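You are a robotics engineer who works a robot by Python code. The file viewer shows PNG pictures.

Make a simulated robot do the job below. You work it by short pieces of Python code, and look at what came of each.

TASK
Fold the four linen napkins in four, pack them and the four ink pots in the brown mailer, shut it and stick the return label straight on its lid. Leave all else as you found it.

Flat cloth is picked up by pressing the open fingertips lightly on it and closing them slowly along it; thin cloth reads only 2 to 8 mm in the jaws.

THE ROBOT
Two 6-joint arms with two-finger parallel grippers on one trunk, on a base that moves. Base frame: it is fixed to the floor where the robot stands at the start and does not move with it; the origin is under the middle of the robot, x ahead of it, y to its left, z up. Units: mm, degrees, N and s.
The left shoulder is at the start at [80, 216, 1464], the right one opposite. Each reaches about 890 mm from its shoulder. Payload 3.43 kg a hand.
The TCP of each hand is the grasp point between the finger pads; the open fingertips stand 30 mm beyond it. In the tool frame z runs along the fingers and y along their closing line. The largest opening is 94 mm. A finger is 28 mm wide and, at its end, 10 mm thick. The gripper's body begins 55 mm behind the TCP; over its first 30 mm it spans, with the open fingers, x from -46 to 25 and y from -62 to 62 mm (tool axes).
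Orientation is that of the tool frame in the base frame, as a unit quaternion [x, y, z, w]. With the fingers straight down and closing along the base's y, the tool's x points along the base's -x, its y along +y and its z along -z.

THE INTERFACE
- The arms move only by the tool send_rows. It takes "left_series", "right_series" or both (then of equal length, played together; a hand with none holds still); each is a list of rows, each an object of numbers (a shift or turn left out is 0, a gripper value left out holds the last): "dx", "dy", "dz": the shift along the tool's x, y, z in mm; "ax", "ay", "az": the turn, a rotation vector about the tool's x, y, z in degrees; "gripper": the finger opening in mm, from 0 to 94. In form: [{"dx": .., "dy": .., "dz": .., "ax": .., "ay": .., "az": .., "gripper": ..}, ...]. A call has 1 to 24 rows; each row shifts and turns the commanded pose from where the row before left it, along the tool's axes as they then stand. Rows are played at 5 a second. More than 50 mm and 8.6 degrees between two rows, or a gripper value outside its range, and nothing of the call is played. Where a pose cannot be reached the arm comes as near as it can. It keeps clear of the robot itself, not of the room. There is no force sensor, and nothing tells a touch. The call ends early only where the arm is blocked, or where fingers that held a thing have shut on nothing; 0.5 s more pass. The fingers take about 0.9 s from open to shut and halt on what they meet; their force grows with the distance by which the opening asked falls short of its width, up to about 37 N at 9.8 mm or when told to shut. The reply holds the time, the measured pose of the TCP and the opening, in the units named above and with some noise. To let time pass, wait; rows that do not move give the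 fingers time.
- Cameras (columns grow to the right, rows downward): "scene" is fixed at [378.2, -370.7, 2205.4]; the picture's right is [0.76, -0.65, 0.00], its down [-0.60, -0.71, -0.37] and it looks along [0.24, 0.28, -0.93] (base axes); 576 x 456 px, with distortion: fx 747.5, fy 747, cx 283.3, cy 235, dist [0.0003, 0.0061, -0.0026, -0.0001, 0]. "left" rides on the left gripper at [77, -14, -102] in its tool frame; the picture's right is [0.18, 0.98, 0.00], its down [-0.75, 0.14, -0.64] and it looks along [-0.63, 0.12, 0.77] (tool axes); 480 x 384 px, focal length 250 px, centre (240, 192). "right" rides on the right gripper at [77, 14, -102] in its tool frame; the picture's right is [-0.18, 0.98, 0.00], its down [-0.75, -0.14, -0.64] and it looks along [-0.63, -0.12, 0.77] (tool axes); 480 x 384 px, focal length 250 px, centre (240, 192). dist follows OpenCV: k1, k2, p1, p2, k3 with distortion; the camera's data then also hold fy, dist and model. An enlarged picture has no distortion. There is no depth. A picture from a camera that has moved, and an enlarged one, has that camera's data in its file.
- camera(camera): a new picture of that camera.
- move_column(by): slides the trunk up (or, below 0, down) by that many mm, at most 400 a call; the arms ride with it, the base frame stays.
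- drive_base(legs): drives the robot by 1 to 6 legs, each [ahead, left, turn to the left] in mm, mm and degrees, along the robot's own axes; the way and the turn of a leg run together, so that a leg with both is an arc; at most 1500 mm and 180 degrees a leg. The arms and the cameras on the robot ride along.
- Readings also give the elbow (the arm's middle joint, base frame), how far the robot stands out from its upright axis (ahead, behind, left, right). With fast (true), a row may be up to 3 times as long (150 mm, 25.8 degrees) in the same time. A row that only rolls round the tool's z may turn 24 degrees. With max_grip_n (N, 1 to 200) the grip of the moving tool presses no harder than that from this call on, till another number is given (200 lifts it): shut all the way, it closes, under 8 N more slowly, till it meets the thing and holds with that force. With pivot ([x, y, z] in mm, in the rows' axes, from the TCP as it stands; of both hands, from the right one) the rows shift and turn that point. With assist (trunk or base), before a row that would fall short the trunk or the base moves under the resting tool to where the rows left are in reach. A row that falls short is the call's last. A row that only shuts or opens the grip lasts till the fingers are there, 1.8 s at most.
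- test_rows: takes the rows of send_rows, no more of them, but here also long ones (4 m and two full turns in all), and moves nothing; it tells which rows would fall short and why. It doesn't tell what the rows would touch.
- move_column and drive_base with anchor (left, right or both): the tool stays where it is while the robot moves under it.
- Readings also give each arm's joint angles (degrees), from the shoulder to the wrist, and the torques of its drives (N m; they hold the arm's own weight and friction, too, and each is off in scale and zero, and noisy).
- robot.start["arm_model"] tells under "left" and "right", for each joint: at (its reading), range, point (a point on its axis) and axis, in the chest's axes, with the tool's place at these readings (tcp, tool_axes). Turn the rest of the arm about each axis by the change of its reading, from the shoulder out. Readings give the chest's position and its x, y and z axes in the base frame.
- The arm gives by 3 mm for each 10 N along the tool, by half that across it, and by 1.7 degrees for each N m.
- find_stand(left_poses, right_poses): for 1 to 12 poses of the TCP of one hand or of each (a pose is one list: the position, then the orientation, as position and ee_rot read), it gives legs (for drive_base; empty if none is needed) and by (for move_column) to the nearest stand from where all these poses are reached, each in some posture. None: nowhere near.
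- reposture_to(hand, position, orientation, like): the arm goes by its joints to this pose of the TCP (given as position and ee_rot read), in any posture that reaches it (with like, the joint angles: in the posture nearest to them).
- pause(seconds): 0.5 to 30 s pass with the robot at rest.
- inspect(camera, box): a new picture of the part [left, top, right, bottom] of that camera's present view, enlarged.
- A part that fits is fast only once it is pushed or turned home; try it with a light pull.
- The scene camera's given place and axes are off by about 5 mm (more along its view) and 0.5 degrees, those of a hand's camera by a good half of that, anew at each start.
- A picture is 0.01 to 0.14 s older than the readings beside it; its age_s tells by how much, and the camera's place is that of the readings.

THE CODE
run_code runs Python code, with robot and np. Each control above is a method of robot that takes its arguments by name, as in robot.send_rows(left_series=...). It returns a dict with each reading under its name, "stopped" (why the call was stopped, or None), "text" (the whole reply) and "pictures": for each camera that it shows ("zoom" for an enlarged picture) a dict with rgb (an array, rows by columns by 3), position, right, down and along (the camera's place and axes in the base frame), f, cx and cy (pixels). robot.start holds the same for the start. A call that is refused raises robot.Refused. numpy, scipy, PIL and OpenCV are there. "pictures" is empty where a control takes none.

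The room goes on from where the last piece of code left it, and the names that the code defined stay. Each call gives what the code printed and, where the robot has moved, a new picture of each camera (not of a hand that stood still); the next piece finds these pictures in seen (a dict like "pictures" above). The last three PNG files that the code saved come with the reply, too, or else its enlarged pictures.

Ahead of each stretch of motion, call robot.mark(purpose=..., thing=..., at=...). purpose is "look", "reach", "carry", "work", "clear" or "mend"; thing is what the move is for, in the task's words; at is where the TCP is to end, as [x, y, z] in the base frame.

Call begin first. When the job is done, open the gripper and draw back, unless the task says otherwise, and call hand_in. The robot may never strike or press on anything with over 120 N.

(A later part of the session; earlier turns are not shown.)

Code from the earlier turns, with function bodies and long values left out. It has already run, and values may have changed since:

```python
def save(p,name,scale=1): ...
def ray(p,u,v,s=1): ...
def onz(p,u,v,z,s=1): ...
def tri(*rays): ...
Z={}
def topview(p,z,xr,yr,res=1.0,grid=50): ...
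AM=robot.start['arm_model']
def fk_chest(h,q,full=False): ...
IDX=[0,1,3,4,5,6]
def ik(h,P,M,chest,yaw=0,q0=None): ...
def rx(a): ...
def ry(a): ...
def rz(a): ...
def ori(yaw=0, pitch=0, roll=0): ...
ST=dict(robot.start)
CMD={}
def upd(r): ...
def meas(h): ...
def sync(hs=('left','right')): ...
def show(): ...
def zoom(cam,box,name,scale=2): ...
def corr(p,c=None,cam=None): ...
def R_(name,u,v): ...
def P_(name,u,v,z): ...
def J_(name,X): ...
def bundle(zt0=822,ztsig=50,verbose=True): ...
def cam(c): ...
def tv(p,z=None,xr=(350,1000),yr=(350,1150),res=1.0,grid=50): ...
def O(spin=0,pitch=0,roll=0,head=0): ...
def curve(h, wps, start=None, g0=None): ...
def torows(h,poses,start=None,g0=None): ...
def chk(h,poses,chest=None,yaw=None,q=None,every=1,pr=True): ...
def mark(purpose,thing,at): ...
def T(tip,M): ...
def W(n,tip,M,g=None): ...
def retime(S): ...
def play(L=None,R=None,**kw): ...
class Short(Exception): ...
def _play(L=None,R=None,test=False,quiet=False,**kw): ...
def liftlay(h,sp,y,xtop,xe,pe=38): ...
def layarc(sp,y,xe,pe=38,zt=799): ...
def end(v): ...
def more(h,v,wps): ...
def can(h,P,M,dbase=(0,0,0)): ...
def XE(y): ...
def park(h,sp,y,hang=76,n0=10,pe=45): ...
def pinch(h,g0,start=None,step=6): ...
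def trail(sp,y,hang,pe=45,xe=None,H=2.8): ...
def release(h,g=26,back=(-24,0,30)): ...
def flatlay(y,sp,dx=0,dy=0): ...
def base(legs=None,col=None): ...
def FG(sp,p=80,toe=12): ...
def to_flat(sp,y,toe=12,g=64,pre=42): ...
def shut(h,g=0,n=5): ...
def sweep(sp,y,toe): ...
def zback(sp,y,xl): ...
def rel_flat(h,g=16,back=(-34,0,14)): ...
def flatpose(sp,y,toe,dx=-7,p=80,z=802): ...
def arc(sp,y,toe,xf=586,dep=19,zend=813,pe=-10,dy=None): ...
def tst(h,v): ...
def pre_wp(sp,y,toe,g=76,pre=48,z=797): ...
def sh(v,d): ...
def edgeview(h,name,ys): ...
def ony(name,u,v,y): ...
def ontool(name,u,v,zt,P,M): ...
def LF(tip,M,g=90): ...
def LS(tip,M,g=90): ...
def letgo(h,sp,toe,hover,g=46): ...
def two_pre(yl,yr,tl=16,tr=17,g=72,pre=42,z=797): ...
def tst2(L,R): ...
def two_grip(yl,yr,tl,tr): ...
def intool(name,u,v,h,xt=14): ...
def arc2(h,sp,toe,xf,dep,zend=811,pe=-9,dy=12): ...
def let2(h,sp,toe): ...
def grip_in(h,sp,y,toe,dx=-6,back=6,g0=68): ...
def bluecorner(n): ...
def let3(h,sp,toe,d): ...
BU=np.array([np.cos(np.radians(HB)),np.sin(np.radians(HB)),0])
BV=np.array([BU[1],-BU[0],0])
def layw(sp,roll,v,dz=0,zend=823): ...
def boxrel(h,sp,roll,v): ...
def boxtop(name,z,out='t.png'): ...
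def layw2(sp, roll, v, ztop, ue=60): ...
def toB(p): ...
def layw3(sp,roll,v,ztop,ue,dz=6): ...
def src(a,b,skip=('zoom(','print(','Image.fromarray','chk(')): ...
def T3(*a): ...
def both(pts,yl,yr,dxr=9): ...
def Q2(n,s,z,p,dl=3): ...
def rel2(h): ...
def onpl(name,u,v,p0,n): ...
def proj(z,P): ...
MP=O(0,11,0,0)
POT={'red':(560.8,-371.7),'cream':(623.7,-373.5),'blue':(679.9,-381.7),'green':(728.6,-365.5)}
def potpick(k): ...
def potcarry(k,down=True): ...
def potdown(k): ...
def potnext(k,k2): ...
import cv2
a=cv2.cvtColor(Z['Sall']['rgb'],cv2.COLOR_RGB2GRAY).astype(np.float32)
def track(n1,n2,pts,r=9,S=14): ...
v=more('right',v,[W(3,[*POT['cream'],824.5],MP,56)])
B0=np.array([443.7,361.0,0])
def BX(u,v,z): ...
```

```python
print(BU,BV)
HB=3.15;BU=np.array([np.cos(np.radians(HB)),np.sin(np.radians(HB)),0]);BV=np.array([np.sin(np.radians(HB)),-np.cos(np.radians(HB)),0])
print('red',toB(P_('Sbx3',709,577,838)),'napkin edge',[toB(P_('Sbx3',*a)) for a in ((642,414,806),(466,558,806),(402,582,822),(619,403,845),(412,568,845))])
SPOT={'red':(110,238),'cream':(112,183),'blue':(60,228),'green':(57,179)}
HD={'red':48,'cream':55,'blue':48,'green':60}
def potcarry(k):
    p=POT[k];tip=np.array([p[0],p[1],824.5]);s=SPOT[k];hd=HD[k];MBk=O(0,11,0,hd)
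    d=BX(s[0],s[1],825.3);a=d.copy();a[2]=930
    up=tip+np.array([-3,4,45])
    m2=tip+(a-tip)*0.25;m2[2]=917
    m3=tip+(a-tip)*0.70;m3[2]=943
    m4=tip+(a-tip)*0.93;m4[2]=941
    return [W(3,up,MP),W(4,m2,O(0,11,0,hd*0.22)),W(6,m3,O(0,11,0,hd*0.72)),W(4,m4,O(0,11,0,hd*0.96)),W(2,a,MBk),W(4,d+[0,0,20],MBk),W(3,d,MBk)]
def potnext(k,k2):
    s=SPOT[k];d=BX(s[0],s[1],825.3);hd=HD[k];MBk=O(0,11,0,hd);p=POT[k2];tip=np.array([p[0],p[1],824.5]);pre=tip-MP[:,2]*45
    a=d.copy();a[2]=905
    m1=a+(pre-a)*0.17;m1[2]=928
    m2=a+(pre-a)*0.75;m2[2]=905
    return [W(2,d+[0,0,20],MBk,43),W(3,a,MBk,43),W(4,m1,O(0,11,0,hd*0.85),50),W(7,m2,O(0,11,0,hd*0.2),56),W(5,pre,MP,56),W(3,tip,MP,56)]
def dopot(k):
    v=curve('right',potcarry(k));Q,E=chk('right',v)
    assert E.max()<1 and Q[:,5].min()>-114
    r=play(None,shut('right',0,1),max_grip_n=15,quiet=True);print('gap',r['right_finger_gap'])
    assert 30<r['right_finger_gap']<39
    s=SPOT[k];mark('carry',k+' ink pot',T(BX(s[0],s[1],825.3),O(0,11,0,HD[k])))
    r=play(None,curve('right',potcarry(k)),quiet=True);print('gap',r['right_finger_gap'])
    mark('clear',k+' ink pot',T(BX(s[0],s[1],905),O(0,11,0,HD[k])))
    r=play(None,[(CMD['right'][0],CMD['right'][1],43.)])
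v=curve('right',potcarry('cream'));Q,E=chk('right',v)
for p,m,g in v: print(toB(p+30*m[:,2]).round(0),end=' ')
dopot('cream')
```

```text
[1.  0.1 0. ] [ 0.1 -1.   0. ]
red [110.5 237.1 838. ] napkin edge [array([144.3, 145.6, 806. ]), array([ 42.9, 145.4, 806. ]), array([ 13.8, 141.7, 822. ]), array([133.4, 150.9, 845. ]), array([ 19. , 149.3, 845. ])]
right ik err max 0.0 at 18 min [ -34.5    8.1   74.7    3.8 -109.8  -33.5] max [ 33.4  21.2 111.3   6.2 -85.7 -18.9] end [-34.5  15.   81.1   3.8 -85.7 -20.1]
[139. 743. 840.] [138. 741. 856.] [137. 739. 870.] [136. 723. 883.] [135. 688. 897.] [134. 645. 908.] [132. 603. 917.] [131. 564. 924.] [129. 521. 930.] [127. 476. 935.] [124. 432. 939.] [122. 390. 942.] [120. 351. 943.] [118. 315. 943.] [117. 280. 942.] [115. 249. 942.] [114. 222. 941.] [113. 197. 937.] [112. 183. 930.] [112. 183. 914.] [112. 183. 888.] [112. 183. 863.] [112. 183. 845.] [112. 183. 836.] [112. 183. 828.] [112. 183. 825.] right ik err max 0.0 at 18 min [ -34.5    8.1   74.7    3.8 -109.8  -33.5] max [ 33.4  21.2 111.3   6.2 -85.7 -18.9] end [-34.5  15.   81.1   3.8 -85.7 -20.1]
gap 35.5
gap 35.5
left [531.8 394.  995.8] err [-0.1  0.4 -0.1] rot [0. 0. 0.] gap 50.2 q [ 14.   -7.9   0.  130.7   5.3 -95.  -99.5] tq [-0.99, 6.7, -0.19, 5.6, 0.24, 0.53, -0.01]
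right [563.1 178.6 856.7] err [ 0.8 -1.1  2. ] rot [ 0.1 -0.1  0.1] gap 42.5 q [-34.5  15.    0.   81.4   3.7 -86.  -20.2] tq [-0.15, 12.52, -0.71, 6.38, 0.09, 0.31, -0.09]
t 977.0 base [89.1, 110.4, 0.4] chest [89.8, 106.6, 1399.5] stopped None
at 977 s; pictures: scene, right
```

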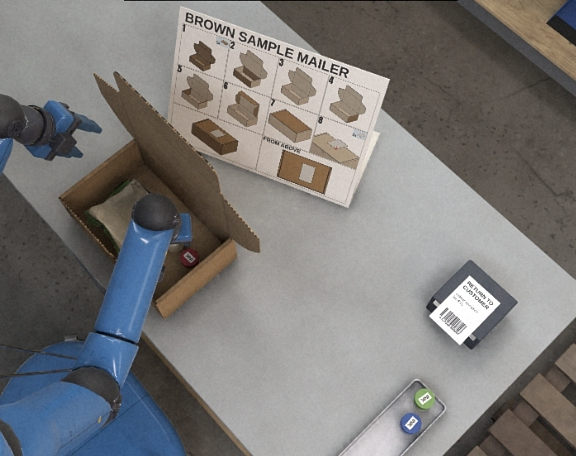

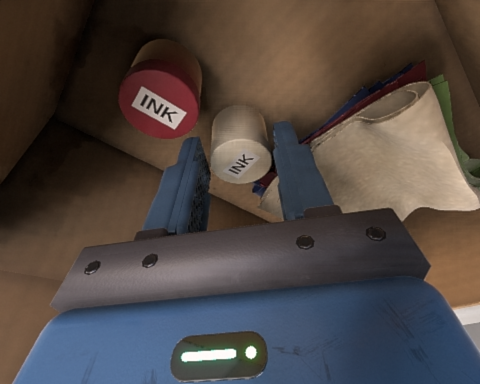

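```python
def potcarry(k):
    p=POT[k];tip=np.array([p[0],p[1],824.5]);s=SPOT[k];hd=HD[k];MBk=O(0,11,0,hd)
    d=BX(s[0],s[1],825.3);a=d.copy();a[2]=930
    tb=toB(tip)
    up=tip+np.array([-6,4,45])
    m2=BX(tb[0]+(s[0]-tb[0])*0.35,tb[1]+(s[1]-tb[1])*0.25,917)
    m3=BX(min(105,tb[0]+(s[0]-tb[0])*0.8),tb[1]+(s[1]-tb[1])*0.68,943)
    m4=BX(s[0]+3,tb[1]+(s[1]-tb[1])*0.93,941)
    return [W(3,up,MP),W(4,m2,O(0,11,0,hd*0.22)),W(6,m3,O(0,11,0,hd*0.72)),W(4,m4,O(0,11,0,hd*0.96)),W(2,a,MBk),W(4,d+[0,0,20],MBk),W(3,d,MBk)]
def potnext(k,k2):
    s=SPOT[k];d=BX(s[0],s[1],825.3);hd=HD[k];MBk=O(0,11,0,hd);p=POT[k2];tip=np.array([p[0],p[1],824.5]);pre=tip-MP[:,2]*45
    a=d.copy();a[2]=905;tb=toB(pre)
    m1=BX(min(108,s[0]+12),s[1]+(tb[1]-s[1])*0.2,928)
    m15=BX(min(118,s[0]+50),s[1]+(tb[1]-s[1])*0.48,922)
    m2=BX(tb[0]-28,s[1]+(tb[1]-s[1])*0.8,903)
    return [W(2,d+[0,0,20],MBk,43),W(3,a,MBk,43),W(4,m1,O(0,11,0,hd*0.82),50),W(4,m15,O(0,11,0,hd*0.48),54),W(4,m2,O(0,11,0,hd*0.16),56),W(4,pre,MP,56),W(3,tip,MP,56)]
v=curve('right',potnext('cream','blue'));Q,E=chk('right',v)
for p,m,g in v: print(toB(p+30*m[:,2]).round(0),end=' ')
mark('reach','blue ink pot',T([*POT['blue'],824.5],MP))
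play(None,v)
```

```text
right ik err max 0.0 at 5 min [ -34.4    5.7   54.2    3.6 -107.3  -32.2] max [ 31.4  32.1 111.4   5.9 -76.9 -17.8] end [ 30.9  32.1  54.2   5.7 -76.9 -31.3]
[112. 183. 834.] [112. 183. 845.] [112. 183. 864.] [112. 183. 888.] [112. 183. 905.] [112. 195. 914.] [111. 224. 921.] [109. 261. 926.] [108. 297. 928.] [108. 333. 928.] [110. 373. 926.] [114. 414. 924.] [118. 457. 922.] [125. 503. 919.] [136. 552. 914.] [148. 600. 909.] [158. 640. 903.] [167. 677. 896.] [174. 714. 888.] [181. 743. 879.] [186. 754. 869.] [190. 754. 856.] [194. 754. 841.] [195. 755. 824.] left [531.9 393.7 995.8] err [ 0.   0.1 -0.1] rot [0. 0. 0.] gap 50.2 q [ 14.   -7.9   0.  130.7   5.3 -95.  -99.5] tq [-1.32, 7.02, -0.36, 6.08, 0.1, 0.58, -0.01]
right [ 673.6 -382.9  855.1] err [-0.6 -1.2  1.2] rot [-0.1 -0.3  0. ] gap 55.4 q [ 30.8  32.    0.   54.6   6.  -77.  -31.5] tq [0.06, 16.94, -0.7, 6.41, 0.17, 0.28, -0.12]
t 983.2 base [89.1, 110.4, 0.4] chest [89.9, 106.4, 1399.5] stopped None
at 983 s; pictures: scene, right
```

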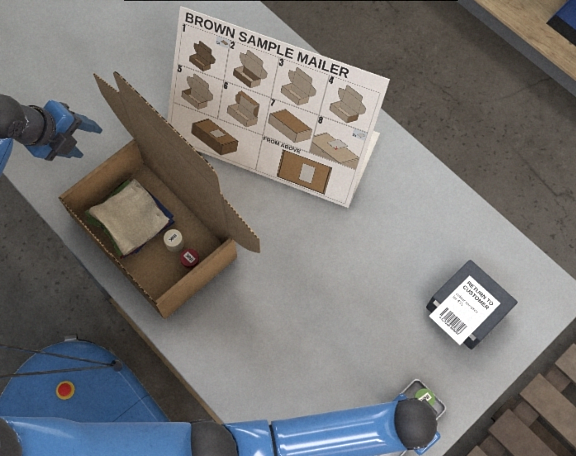

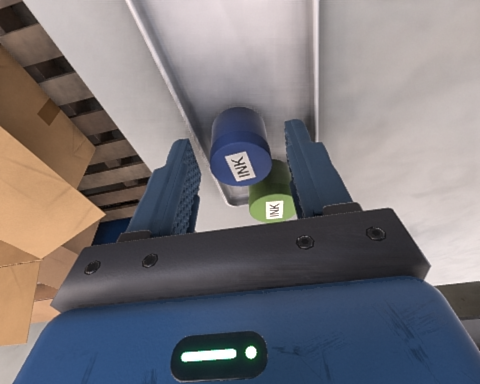

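```python
SPOT['blue']=(60,227)
v=curve('right',potcarry('blue'));Q,E=chk('right',v)
for p,m,g in v: print(toB(p+30*m[:,2]).round(0),end=' ')
dopot('blue')
```

```text
right ik err max 0.0 at 8 min [ -33.7    3.1   58.5    2.6 -111.3  -31.7] max [ 30.9  31.3 118.2   5.9 -80.3 -12.9] end [-33.7   3.8  95.6   2.6 -88.7 -13.8]
[194. 754. 840.] [192. 752. 856.] [189. 750. 870.] [183. 735. 883.] [172. 702. 897.] [159. 661. 908.] [148. 623. 917.] [137. 587. 924.] [126. 549. 930.] [115. 510. 935.] [105. 470. 939.] [ 95. 432. 942.] [ 87. 396. 943.] [ 80. 360. 943.] [ 72. 324. 942.] [ 67. 291. 942.] [ 63. 264. 941.] [ 61. 240. 937.] [ 60. 227. 930.] [ 60. 227. 914.] [ 60. 227. 888.] [ 60. 227. 863.] [ 60. 227. 845.] [ 60. 227. 836.] [ 60. 227. 828.] [ 60. 227. 825.] right ik err max 0.0 at 8 min [ -33.7    3.1   58.5    2.6 -111.3  -31.7] max [ 30.9  31.3 118.2   5.9 -80.3 -12.9] end [-33.7   3.8  95.6   2.6 -88.7 -13.8]
gap 35.5
gap 35.5
left [531.7 393.9 995.8] err [-0.2  0.3 -0.1] rot [0. 0. 0.] gap 50.2 q [ 14.   -7.9   0.  130.7   5.3 -95.  -99.5] tq [-1.15, 7.29, -0.41, 5.69, 0.13, 0.55, -0.02]
right [512.9 132.7 855.8] err [ 0.6 -0.7  1.1] rot [ 0.1  0.  -0.1] gap 42.7 q [-33.8   3.9   0.   95.7   2.6 -88.9 -14. ] tq [-0.13, 9.36, -0.66, 6.37, 0.08, 0.32, -0.08]
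t 991.7 base [89.1, 110.4, 0.4] chest [89.7, 106.6, 1399.5] stopped None
at 992 s; pictures: scene, right
```

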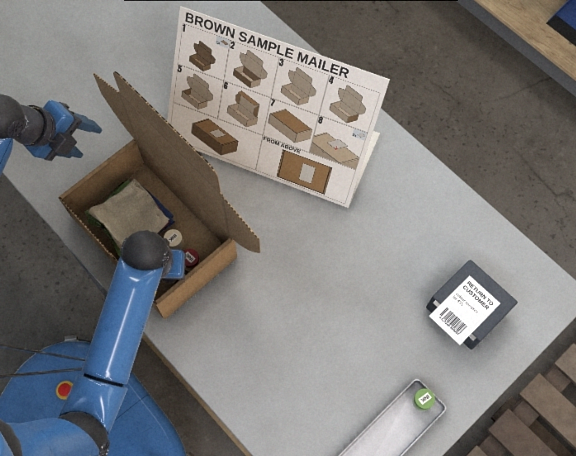

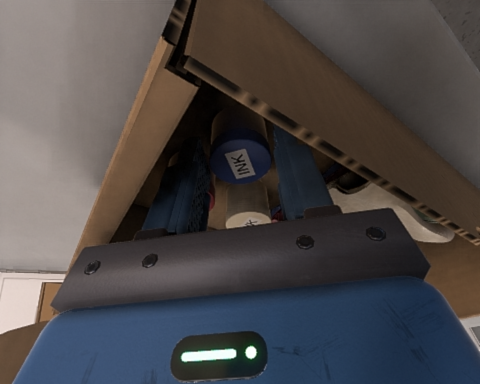

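```python
v=curve('right',potnext('blue','green'));Q,E=chk('right',v)
for p,m,g in v: print(toB(p+30*m[:,2]).round(0),end=' ')
mark('reach','green ink pot',T([*POT['green'],824.5],MP))
play(None,v)
```

```text
right ik err max 0.0 at 1 min [ -33.6    1.8   36.4    2.6 -108.2  -28.5] max [ 27.4  42.  116.8   5.3 -68.6 -12.2] end [ 27.   42.   36.4   5.3 -68.6 -28.1]
[ 60. 227. 834.] [ 60. 227. 845.] [ 60. 227. 864.] [ 60. 227. 888.] [ 60. 227. 905.] [ 61. 238. 914.] [ 64. 264. 921.] [ 68. 297. 926.] [ 72. 330. 928.] [ 78. 362. 928.] [ 86. 398. 926.] [ 97. 435. 924.] [110. 474. 922.] [131. 515. 919.] [160. 559. 914.] [189. 602. 909.] [208. 638. 903.] [218. 672. 896.] [225. 705. 888.] [231. 730. 879.] [236. 741. 869.] [240. 741. 856.] [243. 741. 841.] [244. 741. 824.] left [532.  393.8 995.7] err [ 0.1  0.2 -0.2] rot [0. 0. 0.] gap 50.2 q [ 14.   -7.9   0.  130.7   5.3 -95.  -99.5] tq [-0.79, 7.23, -0.52, 5.93, 0.16, 0.53, 0.02]
right [ 723.  -366.8  855.5] err [ 0.1 -1.3  1.6] rot [-0.2 -0.  -0.1] gap 55.6 q [ 26.9  42.2   0.   36.5   5.5 -69.  -28.4] tq [-0.36, 18.49, -0.72, 6.04, 0.06, 0.22, -0.03]
t 997.8 base [89.1, 110.4, 0.4] chest [90.1, 106.3, 1399.5] stopped None
at 998 s; pictures: scene, right
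```

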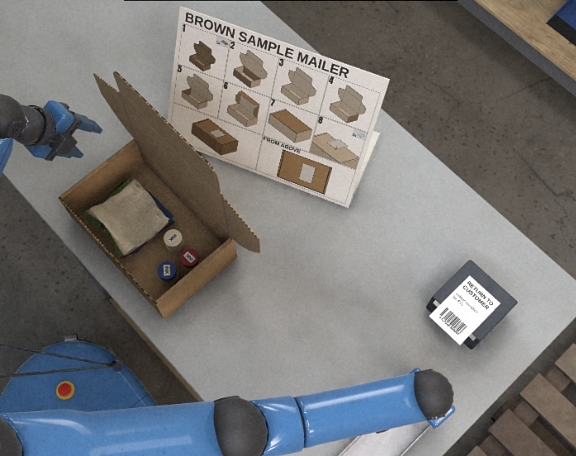

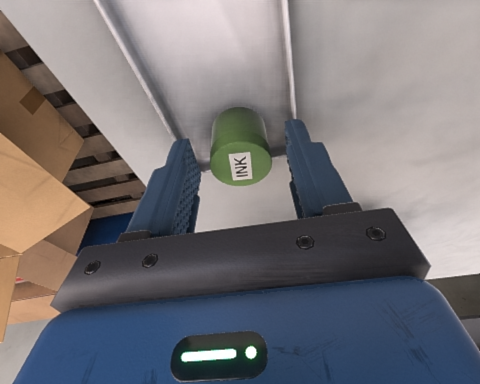

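```python
SPOT['green']=(59,178)
v=curve('right',potcarry('green'));Q,E=chk('right',v)
for p,m,g in v: print(toB(p+30*m[:,2]).round(0),end=' ')
dopot('green')
```

```text
right ik err max 0.0 at 8 min [ -38.4    5.8   43.1    4.  -111.1  -29.4] max [ 27.   40.  114.9   6.  -73.3 -19.7] end [-38.4   8.4  90.    4.  -88.1 -21. ]
[244. 740. 840.] [242. 739. 856.] [239. 737. 870.] [230. 721. 883.] [215. 685. 897.] [196. 642. 908.] [180. 600. 917.] [165. 562. 924.] [150. 521. 930.] [135. 480. 935.] [121. 438. 939.] [108. 397. 942.] [ 96. 358. 943.] [ 85. 320. 943.] [ 75. 281. 942.] [ 67. 246. 942.] [ 62. 217. 941.] [ 60. 192. 937.] [ 59. 178. 930.] [ 59. 178. 914.] [ 59. 178. 888.] [ 59. 178. 863.] [ 59. 178. 845.] [ 59. 178. 836.] [ 59. 178. 828.] [ 59. 178. 825.] right ik err max 0.0 at 8 min [ -38.4    5.8   43.1    4.  -111.1  -29.4] max [ 27.   40.  114.9   6.  -73.3 -19.7] end [-38.4   8.4  90.    4.  -88.1 -21. ]
gap 35.7
gap 35.7
left [531.8 394.  995.8] err [-0.1  0.4 -0.1] rot [0. 0. 0.] gap 50.2 q [ 14.   -7.9   0.  130.7   5.3 -95.  -99.5] tq [-0.86, 6.67, -0.01, 5.24, 0.17, 0.48, 0.02]
right [509.9 181.  855.3] err [ 0.4 -0.6  0.6] rot [0.3 0.2 0.1] gap 42.7 q [-38.7   8.6   0.   89.9   3.6 -88.3 -20.8] tq [-0.14, 10.31, -0.71, 6.47, 0.11, 0.29, -0.06]
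t 1006.3 base [89.1, 110.4, 0.4] chest [89.8, 106.5, 1399.5] stopped None
at 1006 s; pictures: scene, right
```

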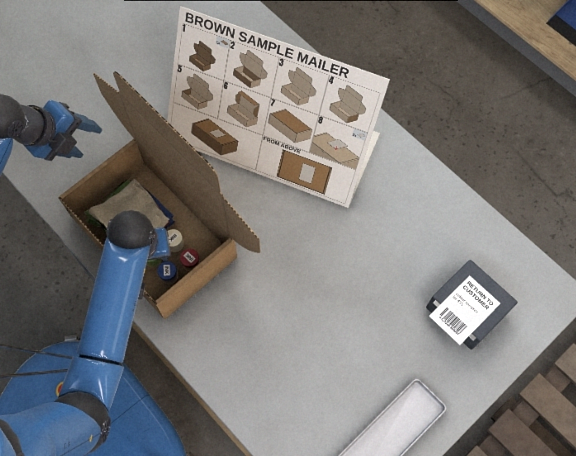

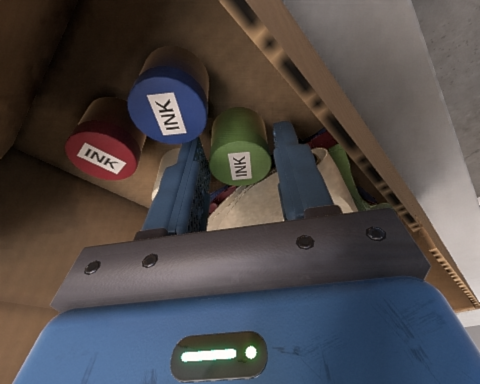

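```python
print(AM['right']['range'],AM['left']['range'],IDX,ST['trunk travel left (down, up)'],ST['stands out'])
print(ST['left_elbow'],ST['right_elbow'])
UP=np.array([0,0,1.]);UH,ZH=185.,900.
def LE(th): t=np.radians(th);return -np.cos(t)*BU+np.sin(t)*UP       # along the lid from the hinge
def LN(th): t=np.radians(th);return -np.sin(t)*BU-np.cos(t)*UP       # inner normal
VC={'left':4.,'right':277.};SG={'left':-1,'right':1}
def wdir(h,th,f): t=np.radians(f);return np.cos(t)*SG[h]*BV+np.sin(t)*LN(th)
def wingpose(h,th,f,s=115,w=68,gam=45,back=0):
    e=LE(th);d=wdir(h,th,f);g=np.radians(gam)
    zt=-np.cos(g)*d-np.sin(g)*e; xt=-np.sin(g)*d+np.cos(g)*e; yt=np.cross(zt,xt)
    M=np.stack([xt,yt,zt],1);tip=BX(UH,VC[h],ZH)+s*e+w*d-back*zt
    return T(tip,M),M
def wingpath(h,gam=45,thend=50,s=115,w=68):
    v=[(*wingpose(h,90,0,s,w,gam,b),30) for b in (60,30,0)]
    v+=[(*wingpose(h,90,f,s,w,gam),0) for f in np.linspace(0,92,13)[1:]]
    v+=[(*wingpose(h,th,92,s,w,gam),0) for th in np.linspace(90,thend,9)[1:]]
    v+=[(*wingpose(h,thend,92,s,w,gam,b),20) for b in (30,)]
    return v
def bestchk(h,v,chest,yaw):
    best=None
    for q5 in (-60,0,60):
      for q7 in (-100,0,100):
        q=np.array([0,20,0,80,q5,-90,q7],float)
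        q,e=ik(h,v[0][0],v[0][1],chest,yaw,q)
        if e<1 or best is None:
            Q,E=chk(h,v,chest,yaw,q,pr=False)
            if best is None or E.max()<best[1].max()-0.01: best=(Q,E)
            if E.max()<0.5: return best
    return best
np.set_printoptions(linewidth=200,suppress=True,precision=1)
for gam in (45,30):
  for bx in (-30,30,90):
    for cz in (1400,1480,1560):
        out=''
        for h in('left','right'):
            Q,E=bestchk(h,wingpath(h,gam),[bx,228,cz],3)
            out+=' | %s e%.0f@%d el %.0f j5 %.0f..%.0f j6 %.0f..%.0f j7 %.0f..%.0f dq%.0f'%(h[0],E.max(),E.argmax(),Q[:,3].max(),Q[:,4].min(),Q[:,4].max(),Q[:,5].min(),Q[:,5].max(),Q[:,6].min(),Q[:,6].max(),np.abs(np.diff(Q,axis=0)).max())
        print(gam,bx,cz,out)
```

```text
[[-107.0, 107.0], [-66.0, 124.0], [0.0, 0.0], [2.0, 147.0], [-164.0, 164.0], [-115.0, 115.0], [-172.0, 172.0]] [[-107.0, 107.0], [-66.0, 124.0], [0.0, 0.0], [2.0, 147.0], [-164.0, 164.0], [-115.0, 115.0], [-172.0, 172.0]] [0, 1, 3, 4, 5, 6] [-731.0, 109.0] [490.0, 410.0, 390.0, 350.0]
[156.0, 319.0, 1036.0] [241.0, -51.9, 1047.0]
45 -30 1400  | l e70@14 el 118 j5 4..88 j6 -111..33 j7 89..172 dq77 | r e45@14 el 119 j5 5..81 j6 -112..17 j7 81..172 dq71
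45 -30 1480  | l e66@14 el 106 j5 6..82 j6 -101..36 j7 77..172 dq70 | r e218@15 el 24 j5 9..58 j6 -98..84 j7 64..172 dq109
45 -30 1560  | l e159@14 el 12 j5 -137..17 j6 24..83 j7 -172..-99 dq72 | r e161@14 el 13 j5 -139..4 j6 29..85 j7 -172..-100 dq51
45 30 1400  | l e74@14 el 126 j5 -164..-78 j6 -43..115 j7 -97..1 dq86 | r e55@14 el 128 j5 -164..-104 j6 -25..115 j7 -92..-4 dq60
45 30 1480  | l e68@14 el 116 j5 6..100 j6 -110..45 j7 84..172 dq88 | r e43@14 el 117 j5 6..69 j6 -112..31 j7 78..172 dq58
45 30 1560  | l e63@14 el 102 j5 6..95 j6 -99..52 j7 72..172 dq82 | r e39@14 el 103 j5 6..89 j6 -99..42 j7 64..172 dq78
45 90 1400  | l e315@0 el 136 j5 -94..-7 j6 -83..-19 j7 -172..-77 dq16 | r e55@14 el 136 j5 -164..-86 j6 -41..115 j7 -88..-5 dq78
45 90 1480  | l e71@14 el 123 j5 -164..-83 j6 -59..115 j7 -93..-3 dq81 | r e52@14 el 124 j5 -164..-89 j6 -45..115 j7 -98..-8 dq75
45 90 1560  | l e64@14 el 110 j5 6..95 j6 -107..63 j7 77..172 dq80 | r e41@14 el 111 j5 7..86 j6 -109..52 j7 71..172 dq74
30 -30 1400  | l e64@14 el 117 j5 6..99 j6 -107..44 j7 80..172 dq89 | r e230@14 el 13 j5 -126..7 j6 69..103 j7 -172..-110 dq55
30 -30 1480  | l e181@14 el 12 j5 -125..19 j6 59..94 j7 -172..-117 dq40 | r e181@14 el 13 j5 -128..6 j6 61..95 j7 -172..-118 dq39
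30 -30 1560  | l e131@14 el 12 j5 -126..18 j6 50..85 j7 -172..-119 dq32 | r e130@14 el 13 j5 -129..6 j6 52..86 j7 -172..-120 dq28
30 30 1400  | l e66@14 el 126 j5 7..94 j6 -115..52 j7 89..172 dq85 | r e49@14 el 126 j5 -164..-87 j6 -41..115 j7 -98..-10 dq77
30 30 1480  | l e62@14 el 113 j5 7..91 j6 -107..62 j7 76..172 dq80 | r e37@14 el 114 j5 7..84 j6 -108..53 j7 66..172 dq74
30 30 1560  | l e151@14 el 12 j5 -127..27 j6 62..92 j7 -172..-125 dq27 | r e151@14 el 13 j5 -130..12 j6 64..93 j7 -172..-125 dq25
30 90 1400  | l e72@14 el 133 j5 -164..-89 j6 -66..115 j7 -86..-7 dq75 | r e49@14 el 134 j5 -164..-95 j6 -54..115 j7 -90..-10 dq69
30 90 1480  | l e64@14 el 120 j5 7..90 j6 -114..72 j7 81..172 dq78 | r e44@14 el 121 j5 -164..-99 j6 -63..115 j7 -105..-12 dq65
30 90 1560  | l e59@14 el 105 j5 7..101 j6 -105..85 j7 66..172 dq88 | r e35@14 el 105 j5 8..98 j6 -105..78 j7 59..172 dq88
at 1006 s; pictures: none, as the robot has not moved
```

```python
def wingpose(h,th,f,s=115,w=68,gam=45,back=0):
    e=LE(th);d=wdir(h,th,f);g=np.radians(gam)
    zt=-np.cos(g)*d-np.sin(g)*e; xt=np.sin(g)*d-np.cos(g)*e; yt=np.cross(zt,xt)
    M=np.stack([xt,yt,zt],1);tip=BX(UH,VC[h],ZH)+s*e+w*d-back*zt
    return T(tip,M),M
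def bestchk(h,v,chest,yaw):
    best=None
    for q5,q7 in ((0,0),(60,-60),(-60,60),(60,60),(-60,-60)):
        q=np.array([0,20,0,80,q5,-90,q7],float)
        q,e=ik(h,v[0][0],v[0][1],chest,yaw,q)
        if (e<1 and q[5]<0) or best is None:
            Q,E=chk(h,v,chest,yaw,q,pr=False)
            if best is None or E.max()<best[1].max()-0.01: best=(Q,E)
            if E.max()<0.5: return best
    return best
for gam in (45,):
  for bx in (-30,30,90):
    for cz in (1400,1450,1500):
        out=''
        for h in('left','right'):
            Q,E=bestchk(h,wingpath(h,gam),[bx,228,cz],0.4)
            out+=' | %s e%.0f@%d el %.0f j5 %.0f..%.0f j6 %.0f..%.0f j7 %.0f..%.0f dq%.0f'%(h[0],E.max(),E.argmax(),Q[:,3].max(),Q[:,4].min(),Q[:,4].max(),Q[:,5].min(),Q[:,5].max(),Q[:,6].min(),Q[:,6].max(),np.abs(np.diff(Q,axis=0)).max())
        print(gam,bx,cz,out)
for h in('left','right'):
    Q,E=bestchk(h,wingpath(h,45),[30,228,1500],0.4);print(Q[:,IDX].round(0))
```

```text
45 -30 1400  | l e0@21 el 118 j5 -93..47 j6 -113..-30 j7 -91..98 dq20 | r e0@2 el 118 j5 -99..46 j6 -109..-15 j7 -100..102 dq39
45 -30 1450  | l e0@20 el 112 j5 -108..45 j6 -107..-29 j7 -97..115 dq21 | r e0@19 el 111 j5 -126..45 j6 -102..-14 j7 -109..130 dq38
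45 -30 1500  | l e0@19 el 105 j5 -121..45 j6 -100..-27 j7 -105..130 dq22 | r e185@13 el 12 j5 -160..60 j6 -90..-48 j7 -117..172 dq84
45 30 1400  | l e20@0 el 128 j5 -94..51 j6 -115..-37 j7 -85..101 dq16 | r e19@0 el 127 j5 -103..49 j6 -115..-20 j7 -92..108 dq30
45 30 1450  | l e0@2 el 122 j5 -105..48 j6 -115..-35 j7 -92..114 dq17 | r e0@22 el 120 j5 -122..46 j6 -114..-19 j7 -99..127 dq31
45 30 1500  | l e0@22 el 114 j5 -115..45 j6 -109..-34 j7 -98..127 dq18 | r e0@18 el 112 j5 -136..45 j6 -108..-18 j7 -106..143 dq32
45 90 1400  | l e40@0 el 137 j5 -94..55 j6 -115..-47 j7 -82..104 dq13 | r e43@0 el 135 j5 -103..54 j6 -115..-28 j7 -88..110 dq22
45 90 1450  | l e22@0 el 130 j5 -101..51 j6 -115..-45 j7 -89..114 dq15 | r e24@0 el 129 j5 -116..49 j6 -115..-27 j7 -94..124 dq22
45 90 1500  | l e0@0 el 122 j5 -107..47 j6 -115..-42 j7 -95..125 dq17 | r e1@0 el 121 j5 -126..46 j6 -115..-25 j7 -101..137 dq24
[[  21.   32.   67.   45. -109.  -97.]
 [  19.   31.   65.   45. -105.  -97.]
 [  17.   30.   63.   44. -102.  -98.]
 [  17.   24.   72.   45.  -99.  -91.]
 [  18.   18.   81.   45.  -96.  -83.]
 [  17.   13.   88.   44.  -92.  -76.]
 [  16.    8.   94.   43.  -87.  -69.]
 [  15.    4.  100.   40.  -82.  -61.]
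 [  12.   -0.  105.   36.  -77.  -53.]
 [   9.   -4.  109.   30.  -71.  -43.]
 [   4.   -7.  112.   23.  -66.  -32.]
 [  -1.   -9.  114.   13.  -62.  -19.]
 [  -7.  -10.  114.    3.  -60.   -4.]
 [ -14.   -9.  114.   -9.  -60.   12.]
 [ -19.   -8.  113.  -19.  -64.   26.]
 [ -21.  -12.  112.  -24.  -56.   31.]
 [ -23.  -15.  111.  -30.  -48.   38.]
 [ -25.  -17.  108.  -40.  -42.   48.]
 [ -27.  -19.  105.  -52.  -36.   62.]
 [ -29.  -20.  100.  -69.  -34.   78.]
 [ -31.  -20.   95.  -86.  -34.   97.]
 [ -32.  -19.   88. -102.  -37.  113.]
 [ -33.  -17.   80. -115.  -42.  127.]
 [ -40.  -21.   83. -110.  -47.  125.]]
[[  20.   40.   52.   43. -108. -105.]
 [  18.   39.   51.   43. -104. -105.]
 [  16.   38.   49.   43. -101. -106.]
 [  17.   31.   61.   45. -100.  -97.]
 [  17.   25.   71.   45.  -97.  -89.]
 [  17.   19.   79.   45.  -94.  -82.]
 [  17.   14.   87.   44.  -90.  -75.]
 [  16.    9.   93.   42.  -85.  -67.]
 [  14.    5.   99.   39.  -80.  -59.]
 [  11.    1.  104.   34.  -75.  -51.]
 [   8.   -3.  107.   28.  -69.  -41.]
 [   3.   -5.  110.   21.  -64.  -29.]
 [  -2.   -7.  112.   11.  -61.  -15.]
 [  -8.   -8.  112.    0.  -60.   -0.]
 [ -14.   -7.  112.  -11.  -61.   15.]
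 [ -15.  -11.  112.  -14.  -52.   18.]
 [ -16.  -15.  111.  -18.  -43.   22.]
 [ -17.  -17.  108.  -25.  -34.   30.]
 [ -18.  -19.  105.  -37.  -26.   42.]
 [ -19.  -21.  100.  -58.  -20.   63.]
 [ -20.  -21.   95.  -90.  -18.   96.]
 [ -21.  -20.   89. -118.  -22.  125.]
 [ -22.  -18.   81. -136.  -30.  143.]
 [ -25.  -22.   84. -131.  -33.  139.]]
at 1006 s; pictures: none, as the robot has not moved
```

```python
z=zoom('scene',[80,55,280,265],'Slid')
z=zoom('left',[0,0,480,384],'Llid')
```

```text
at 1006 s; pictures: Slid.png, Llid.png
```

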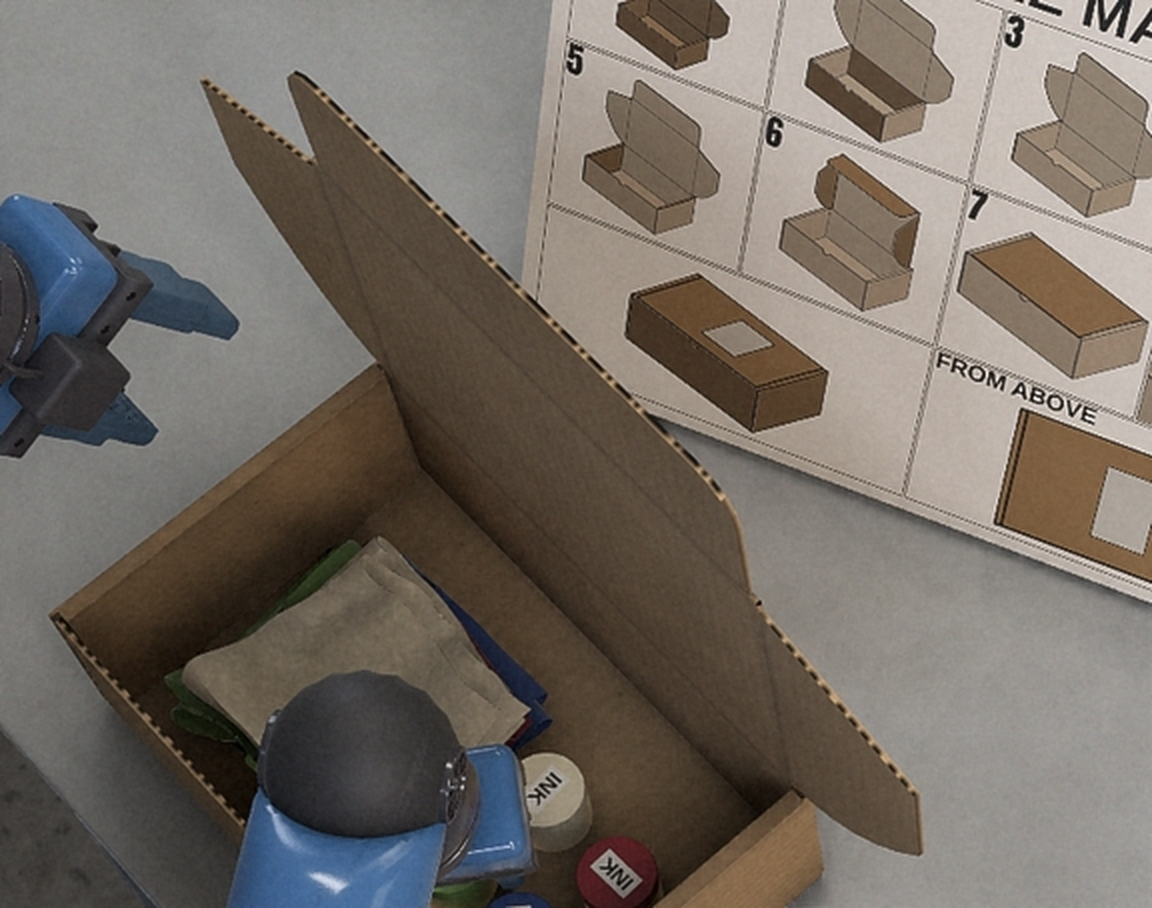

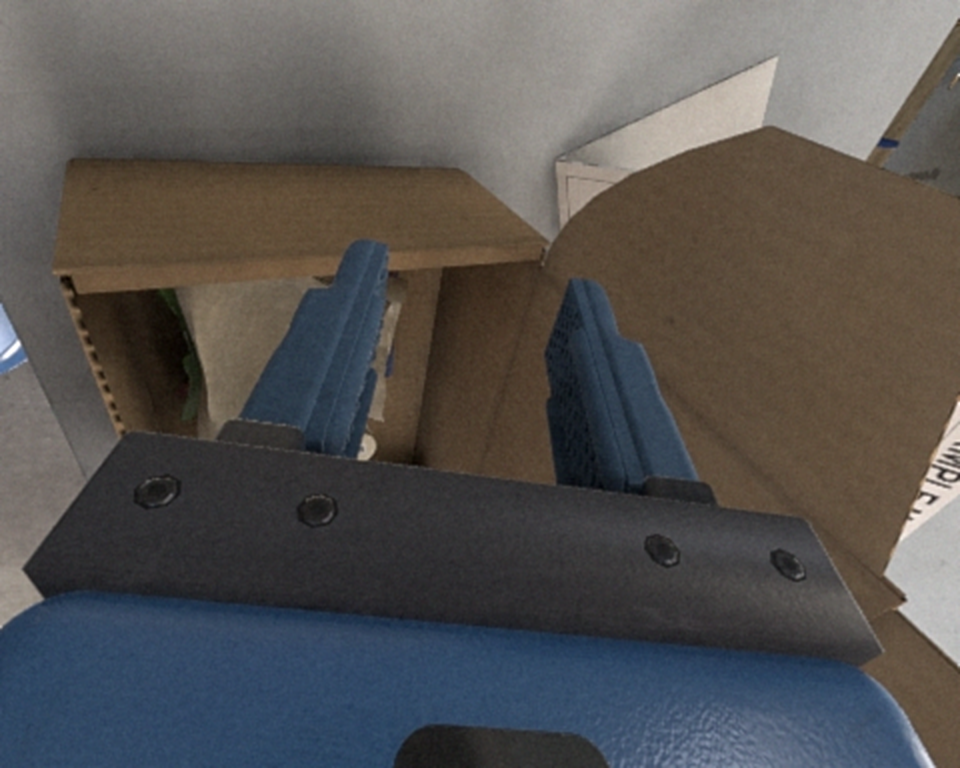

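```python
p0=BX(183.5,0,0)
for nm,pts in (('Slid',[(203,80),(233,157),(313,163),(290,80),(298,72),(724,498),(738,520),(750,594),(757,602),(768,622),(917,793),(920,853),(790,792),(380,366),(358,197),(700,560)]),('Llid',[(770,126),(885,572),(905,598),(545,262),(620,395)])):
    for p in pts: print(nm,p,toB(onpl(nm,*p,p0,BU)))
print(toB(T3(('Slid',233,157),('Llid',770,126))[0]),T3(('Slid',233,157),('Llid',770,126))[1])
print(toB(T3(('Slid',313,163),('Llid',885,572))[0]),T3(('Slid',313,163),('Llid',885,572))[1])
print(toB(T3(('Slid',51,614),('Llid',55,270))[0]),T3(('Slid',51,614),('Llid',55,270))[1])
print(toB(T3(('Slid',380,366),('Llid',545,243))[0]),T3(('Slid',380,366),('Llid',545,243))[1])
z=zoom('scene',[195,165,265,255],'Slid2');z=zoom('scene',[85,60,155,150],'Slid3')
```

```text
Slid (203, 80) [ 183.5  -81.3 1047.4]
Slid (233, 157) [183.5 -82.8 986.3]
Slid (313, 163) [ 183.5    4.1 1080.6]
Slid (290, 80) [ 183.5   11.3 1147.5]
Slid (298, 72) [ 183.5   21.7 1164.1]
Slid (724, 498) [ 183.5  268.3 1160.7]
Slid (738, 520) [ 183.5  275.1 1152.7]
Slid (750, 594) [ 183.5  274.3 1088.1]
Slid (757, 602) [ 183.5  278.3 1087. ]
Slid (768, 622) [ 183.5  283.6 1077.1]
Slid (917, 793) [ 183.5  367.7 1053. ]
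Slid (920, 853) [183.5 366.7 985.2]
Slid (790, 792) [183.5 278.3 889.4]
Slid (380, 366) [183.5  -4.3 900.8]
Slid (358, 197) [ 183.5   37.1 1093.4]
Slid (700, 560) [ 183.5  242.7 1070.1]
Llid (770, 126) [183.5 -84.4 979.4]
Llid (885, 572) [ 183.5    1.2 1074.8]
Llid (905, 598) [ 183.5    3.1 1081.7]
Llid (545, 262) [183.5  -1.1 902.3]
Llid (620, 395) [183.5  23.9 973.5]
[184.2 -85.4 980.1] [1.4 1.4]
[ 184.5    1.2 1075.2] [0.7 0.7]
[ -2.5  -8.7 897.1] [0.3 0.3]
[185.1  -7.5 895.8] [0.6 0.6]
at 1006 s; pictures: Slid2.png, Slid3.png
```

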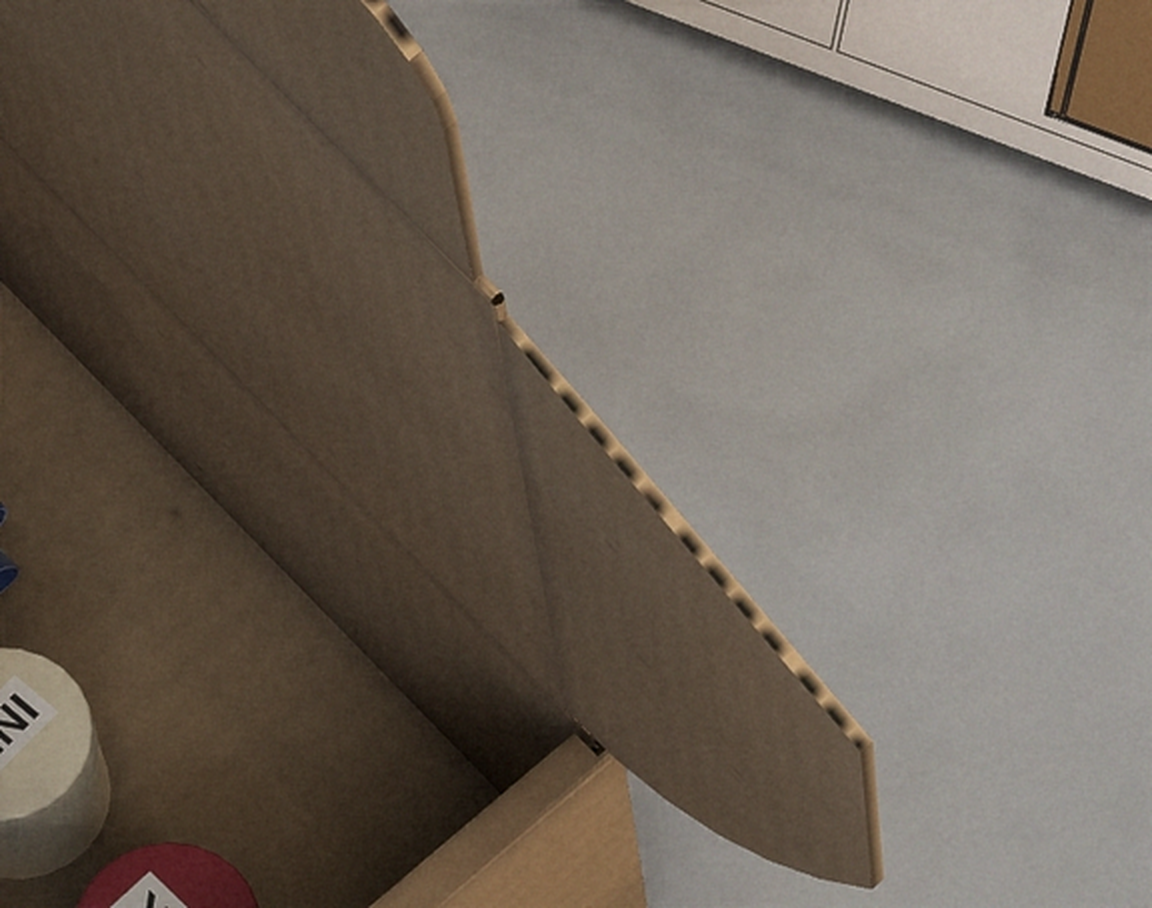

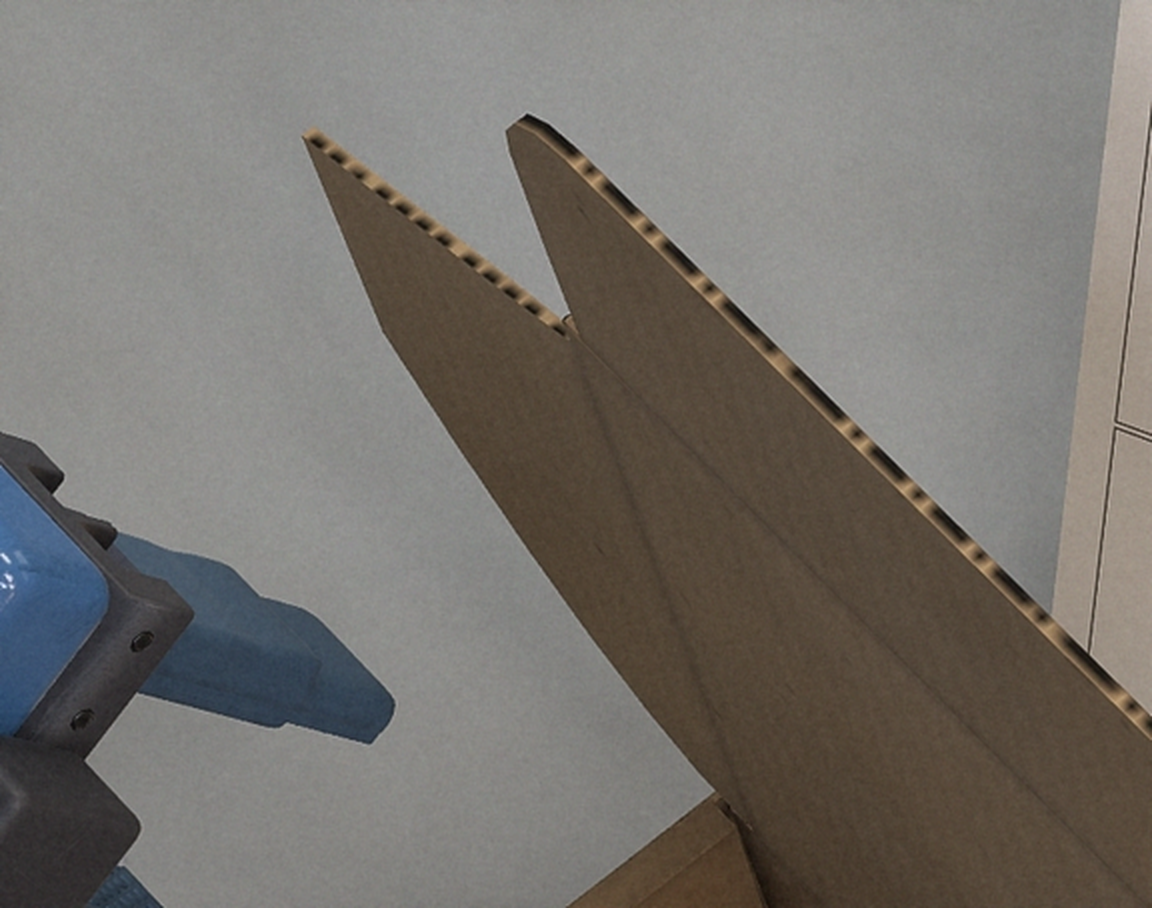

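```python
UH,ZH,LL,FL=185.3,899.,183.,80.
for nm,pts in (('Slid2',[(475,280),(200,8),(500,335),(560,700),(862,745),(872,885),(412,60)]),('Slid3',[(303,137),(385,333),(567,336),(578,340),(735,805),(640,580),(1100,850),(600,190)])):
    for p in pts: print(nm,p,toB(onpl(nm,*p,BX(184,0,0),BU)))
def uz(u,z,v): return BX(u,v,z)
def crease(th): t=np.radians(th);return np.array([UH-LL*np.cos(t),ZH+LL*np.sin(t)])
def flapF(th,phi,t,p,gap=0):
    # inner tip corner of the front finger, touching the flap's outer face
    a=np.radians(th-phi);pr=np.radians(p);c=np.array([np.cos(pr),np.sin(pr)]);m=np.array([np.sin(a),np.cos(a)]);f=np.array([-np.cos(a),np.sin(a)])
    X=crease(th)+t*f+(1.5+gap)*m
    k=max(0,8*(c@m))          # the outer corner touches first
    return X+k*m+(c*8-(c@m)*8*m if k>0 else 0)*min(1,k/3)
def handF(F,p,g,v,spin=90):
    pr=np.radians(p);c=np.array([np.cos(pr),np.sin(pr)]);m=F+c*g/2;M=O(spin,p,0,HB)
    return T(uz(m[0],m[1],v),M),M,g
def straddle(th,phi,p,g):
    a=np.radians(th-phi);pr=np.radians(p);t=np.radians(th);c=np.array([np.cos(pr),np.sin(pr)])
    m=np.array([np.sin(a),np.cos(a)]);f=np.array([-np.cos(a),np.sin(a)]);l=np.array([np.cos(t),-np.sin(t)]);ml=np.array([np.sin(t),np.cos(t)])
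    x=np.linalg.solve(np.stack([f,-l],1),1.5*ml-1.5*m-g*c)
    return crease(th)+x[0]*f+1.5*m,x
for th,p in ((55,15),(40,27),(25,39),(16,45)): print(th,p,straddle(th,106,p,50))
TH1=55
def flappath(v=150):
    out=[handF(flapF(TH1,0,56,15,18),15,50,v)]
    tf=straddle(TH1,106,15,50)[1][0]
    for phi in np.linspace(0,106,12):
        t=np.interp(phi,[0,30,70,106],[56,50,41,tf]);out.append(handF(flapF(TH1,phi,t,15),15,50,v))
    return out
def lowerpath(th0,th1,n,phi=106,v=150):
    out=[]
    for th in np.linspace(th0,th1,n+1)[1:]:
        p=15+(TH1-th)*0.77;out.append(handF(straddle(th,phi,p,50)[0],p,50,v))
    return out
for bx,by,cz in ((20,211,1500),(50,211,1500),(0,211,1470)):
    print(bx,by,cz)
    for h in('left','right'):
        v=wingpath(h,45,TH1,112,70)
        Q,E=bestchk(h,v,[bx,by,cz],0.4)
        print(' %s e%.0f@%d el %.0f j5 %.0f..%.0f j6 %.0f..%.0f j7 %.0f..%.0f dq%.0f'%(h[0],E.max(),E.argmax(),Q[:,3].max(),Q[:,4].min(),Q[:,4].max(),Q[:,5].min(),Q[:,5].max(),Q[:,6].min(),Q[:,6].max(),np.abs(np.diff(Q,axis=0)).max()),Q[-2][IDX])
    chk('right',flappath()+lowerpath(55,16,8),[bx,by,cz],0.4,[0,20,0,80,0,-90,-90])
```

```text
Slid2 (475, 280) [ 184.   272.8 1083.4]
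Slid2 (200, 8) [ 184.   202.9 1081.8]
Slid2 (500, 335) [ 184.   277.5 1069.1]
Slid2 (560, 700) [184.  276.3 904. ]
Slid2 (862, 745) [ 184.   365.8 1046.5]
Slid2 (872, 885) [184.  365.7 979.7]
Slid2 (412, 60) [ 184.   265.9 1153.9]
Slid3 (303, 137) [ 184.   -86.1 1041.2]
Slid3 (385, 333) [184.  -85.  977.2]
Slid3 (567, 336) [ 184.     2.1 1075.7]
Slid3 (578, 340) [ 184.     6.3 1079.2]
Slid3 (735, 805) [184.    0.3 905.6]
Slid3 (640, 580) [184.   -5.6 983.7]
Slid3 (1100, 850) [ 184.   149.2 1085.5]
Slid3 (600, 190) [ 184.    37.8 1160.2]
55 15 (array([  49.7, 1013.4]), array([46.9, 28.6]))
40 27 (array([ 25.1, 975.3]), array([45.9, 30.7]))
25 39 (array([ 11. , 932.4]), array([44.8, 32.8]))
16 45 (array([  7.9, 905.9]), array([43.5, 34.8]))
20 211 1500
 l e0@20 el 113 j5 -107..45 j6 -108..-28 j7 -102..117 dq19 [ -26.5  -18.7   86.7 -107.3  -31.8  117.2]
 r e0@19 el 110 j5 -114..45 j6 -105..-22 j7 -106..122 dq25 [ -24.3  -17.3   85.6 -114.2  -24.9  121.7]
right ik err max 0.0 at 5 min [ -44.2   -9.1   97.3  -34.2 -113.9  -67.5] max [-29.   21.7 108.5  -7.  -56.5 -37.5] end [-44.2  -9.1  97.3 -34.2 -56.5 -37.5]
50 211 1500
 l e0@13 el 117 j5 -106..46 j6 -111..-31 j7 -99..117 dq17 [ -30.9  -22.5   89.2 -105.7  -36.   117.3]
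 r e0@19 el 115 j5 -112..45 j6 -110..-24 j7 -103..121 dq22 [ -28.3  -21.1   88.3 -112.   -28.7  120.9]
right ik err max 3.5 at 0 min [ -48.6  -12.3  100.2  -36.4 -115.   -66. ] max [-31.   17.7 113.7  -7.5 -58.8 -33. ] end [-48.6 -12.3 100.2 -36.4 -58.8 -33. ]
0 211 1470
 l e0@21 el 114 j5 -99..46 j6 -109..-27 j7 -99..106 dq19 [-24.2 -18.2  92.2 -98.6 -28.2 106.3]
 r e0@3 el 112 j5 -103..45 j6 -106..-20 j7 -104..109 dq26 [ -22.2  -16.7   91.1 -102.7  -21.1  108.6]
right ik err max 6.2 at 0 min [ -41.6   -7.3  100.3  -30.9 -115.   -68.9] max [-27.8  25.8 107.4  -6.8 -59.7 -43.5] end [-41.6  -7.3 101.  -30.9 -59.7 -43.5]
at 1006 s; pictures: none, as the robot has not moved
```

```python
VC={'left':2.3,'right':277.5}
def shifted(v,newchest): d=np.array(ST['chest position'])-np.array(newchest,float);return [(p+d,m,g) for p,m,g in v]
NC=[20,211,1500]
def wp2(h,th1=TH1,s=112,w=70):
    v=[(*wingpose(h,90,0,s,w,45,b),30) for b in (70,0)]
    v+=[(*wingpose(h,90,f,s,w),0) for f in np.linspace(0,93,7)[1:]]
    v+=[(*wingpose(h,th,93,s,w),0) for th in np.linspace(90,th1,8)[1:]]
    v+=[(*wingpose(h,th1,93,s,w,45,b),20) for b in (20,40)]
    return v
L=shifted(wp2('left'),NC);R=shifted(wp2('right'),NC)
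print(tst2(L,R))
Lh=L[:-2];R2=R[:2]+R[7:8]+R[-3:]
F=shifted(flappath()[::3]+lowerpath(55,20,1),NC)
Lt=L[:2]+L[7:8]+[L[-3]]*(3+len(F)-1)+[L[-1]];Rt=R2+F
print(len(Lt),len(Rt));print(tst2(Lt,Rt))
```

```text
every row is in reach
12 12
every row is in reach
at 1006 s; pictures: scene
```

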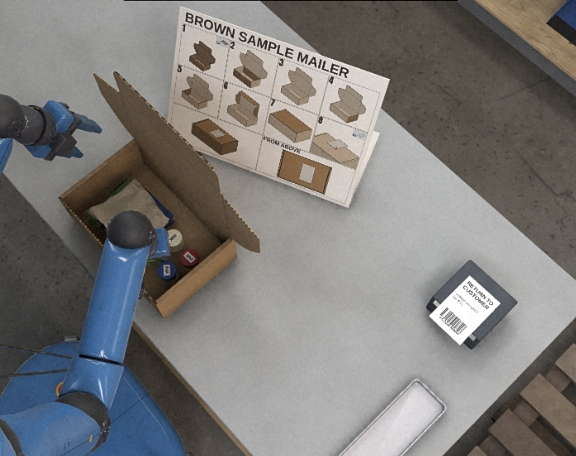

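```python
d=BX(*SPOT['green'],825.3);MBk=O(0,11,0,60)
mark('clear','green ink pot',T(BX(85,440,950),O(85,8,22,3)))
v=curve('right',[W(2,d+[0,0,20],MBk,43),W(3,d+[0,0,80],MBk,43),W(4,BX(66,262,935),O(0,11,0,64)@rz(-4),40),W(6,BX(85,440,950),O(85,8,22,3),30)])
Q,E=chk('right',v);print(Q[:,5].round(0))
for p,m,g in v: print(toB(p+30*m[:,2]).round(0),end=' ')
assert E.max()<1
play(None,v)
```

```text
right ik err max 0.0 at 5 min [ -38.4    2.7   91.3    4.  -114.1  -86.6] max [  9.1  10.3 117.9  25.5 -89.5 -20. ] end [   9.1    4.5  115.    25.5 -114.1  -86.6]
[ -90.  -92.  -95.  -99. -102. -104. -106. -108. -110. -110. -110. -110. -111. -113. -114.]
[ 59. 178. 834.] [ 59. 178. 845.] [ 59. 178. 864.] [ 59. 178. 888.] [ 59. 178. 905.] [ 60. 186. 916.] [ 61. 208. 924.] [ 64. 235. 930.] [ 66. 262. 935.] [ 69. 287. 939.] [ 72. 313. 942.] [ 75. 342. 945.] [ 78. 373. 947.] [ 81. 406. 949.] [ 85. 440. 950.] left [531.9 393.4 995.9] err [ 0.  -0.2  0. ] rot [0. 0. 0.] gap 50.2 q [ 14.   -7.9   0.  130.7   5.3 -95.  -99.5] tq [-0.99, 7.87, 0.0, 6.08, 0.07, 0.59, 0.0]
right [549.6 -86.8 978.8] err [ 0.1 -1.7  1.3] rot [ 0.1 -0.1  0.2] gap 29.8 q [   9.     4.7    0.   115.2   25.7 -114.2  -86.4] tq [-0.22, 8.29, -0.72, 6.03, 0.36, 0.17, -0.07]
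t 1009.8 base [89.1, 110.4, 0.4] chest [90.0, 105.8, 1399.5] stopped None
at 1010 s; pictures: scene, right
```

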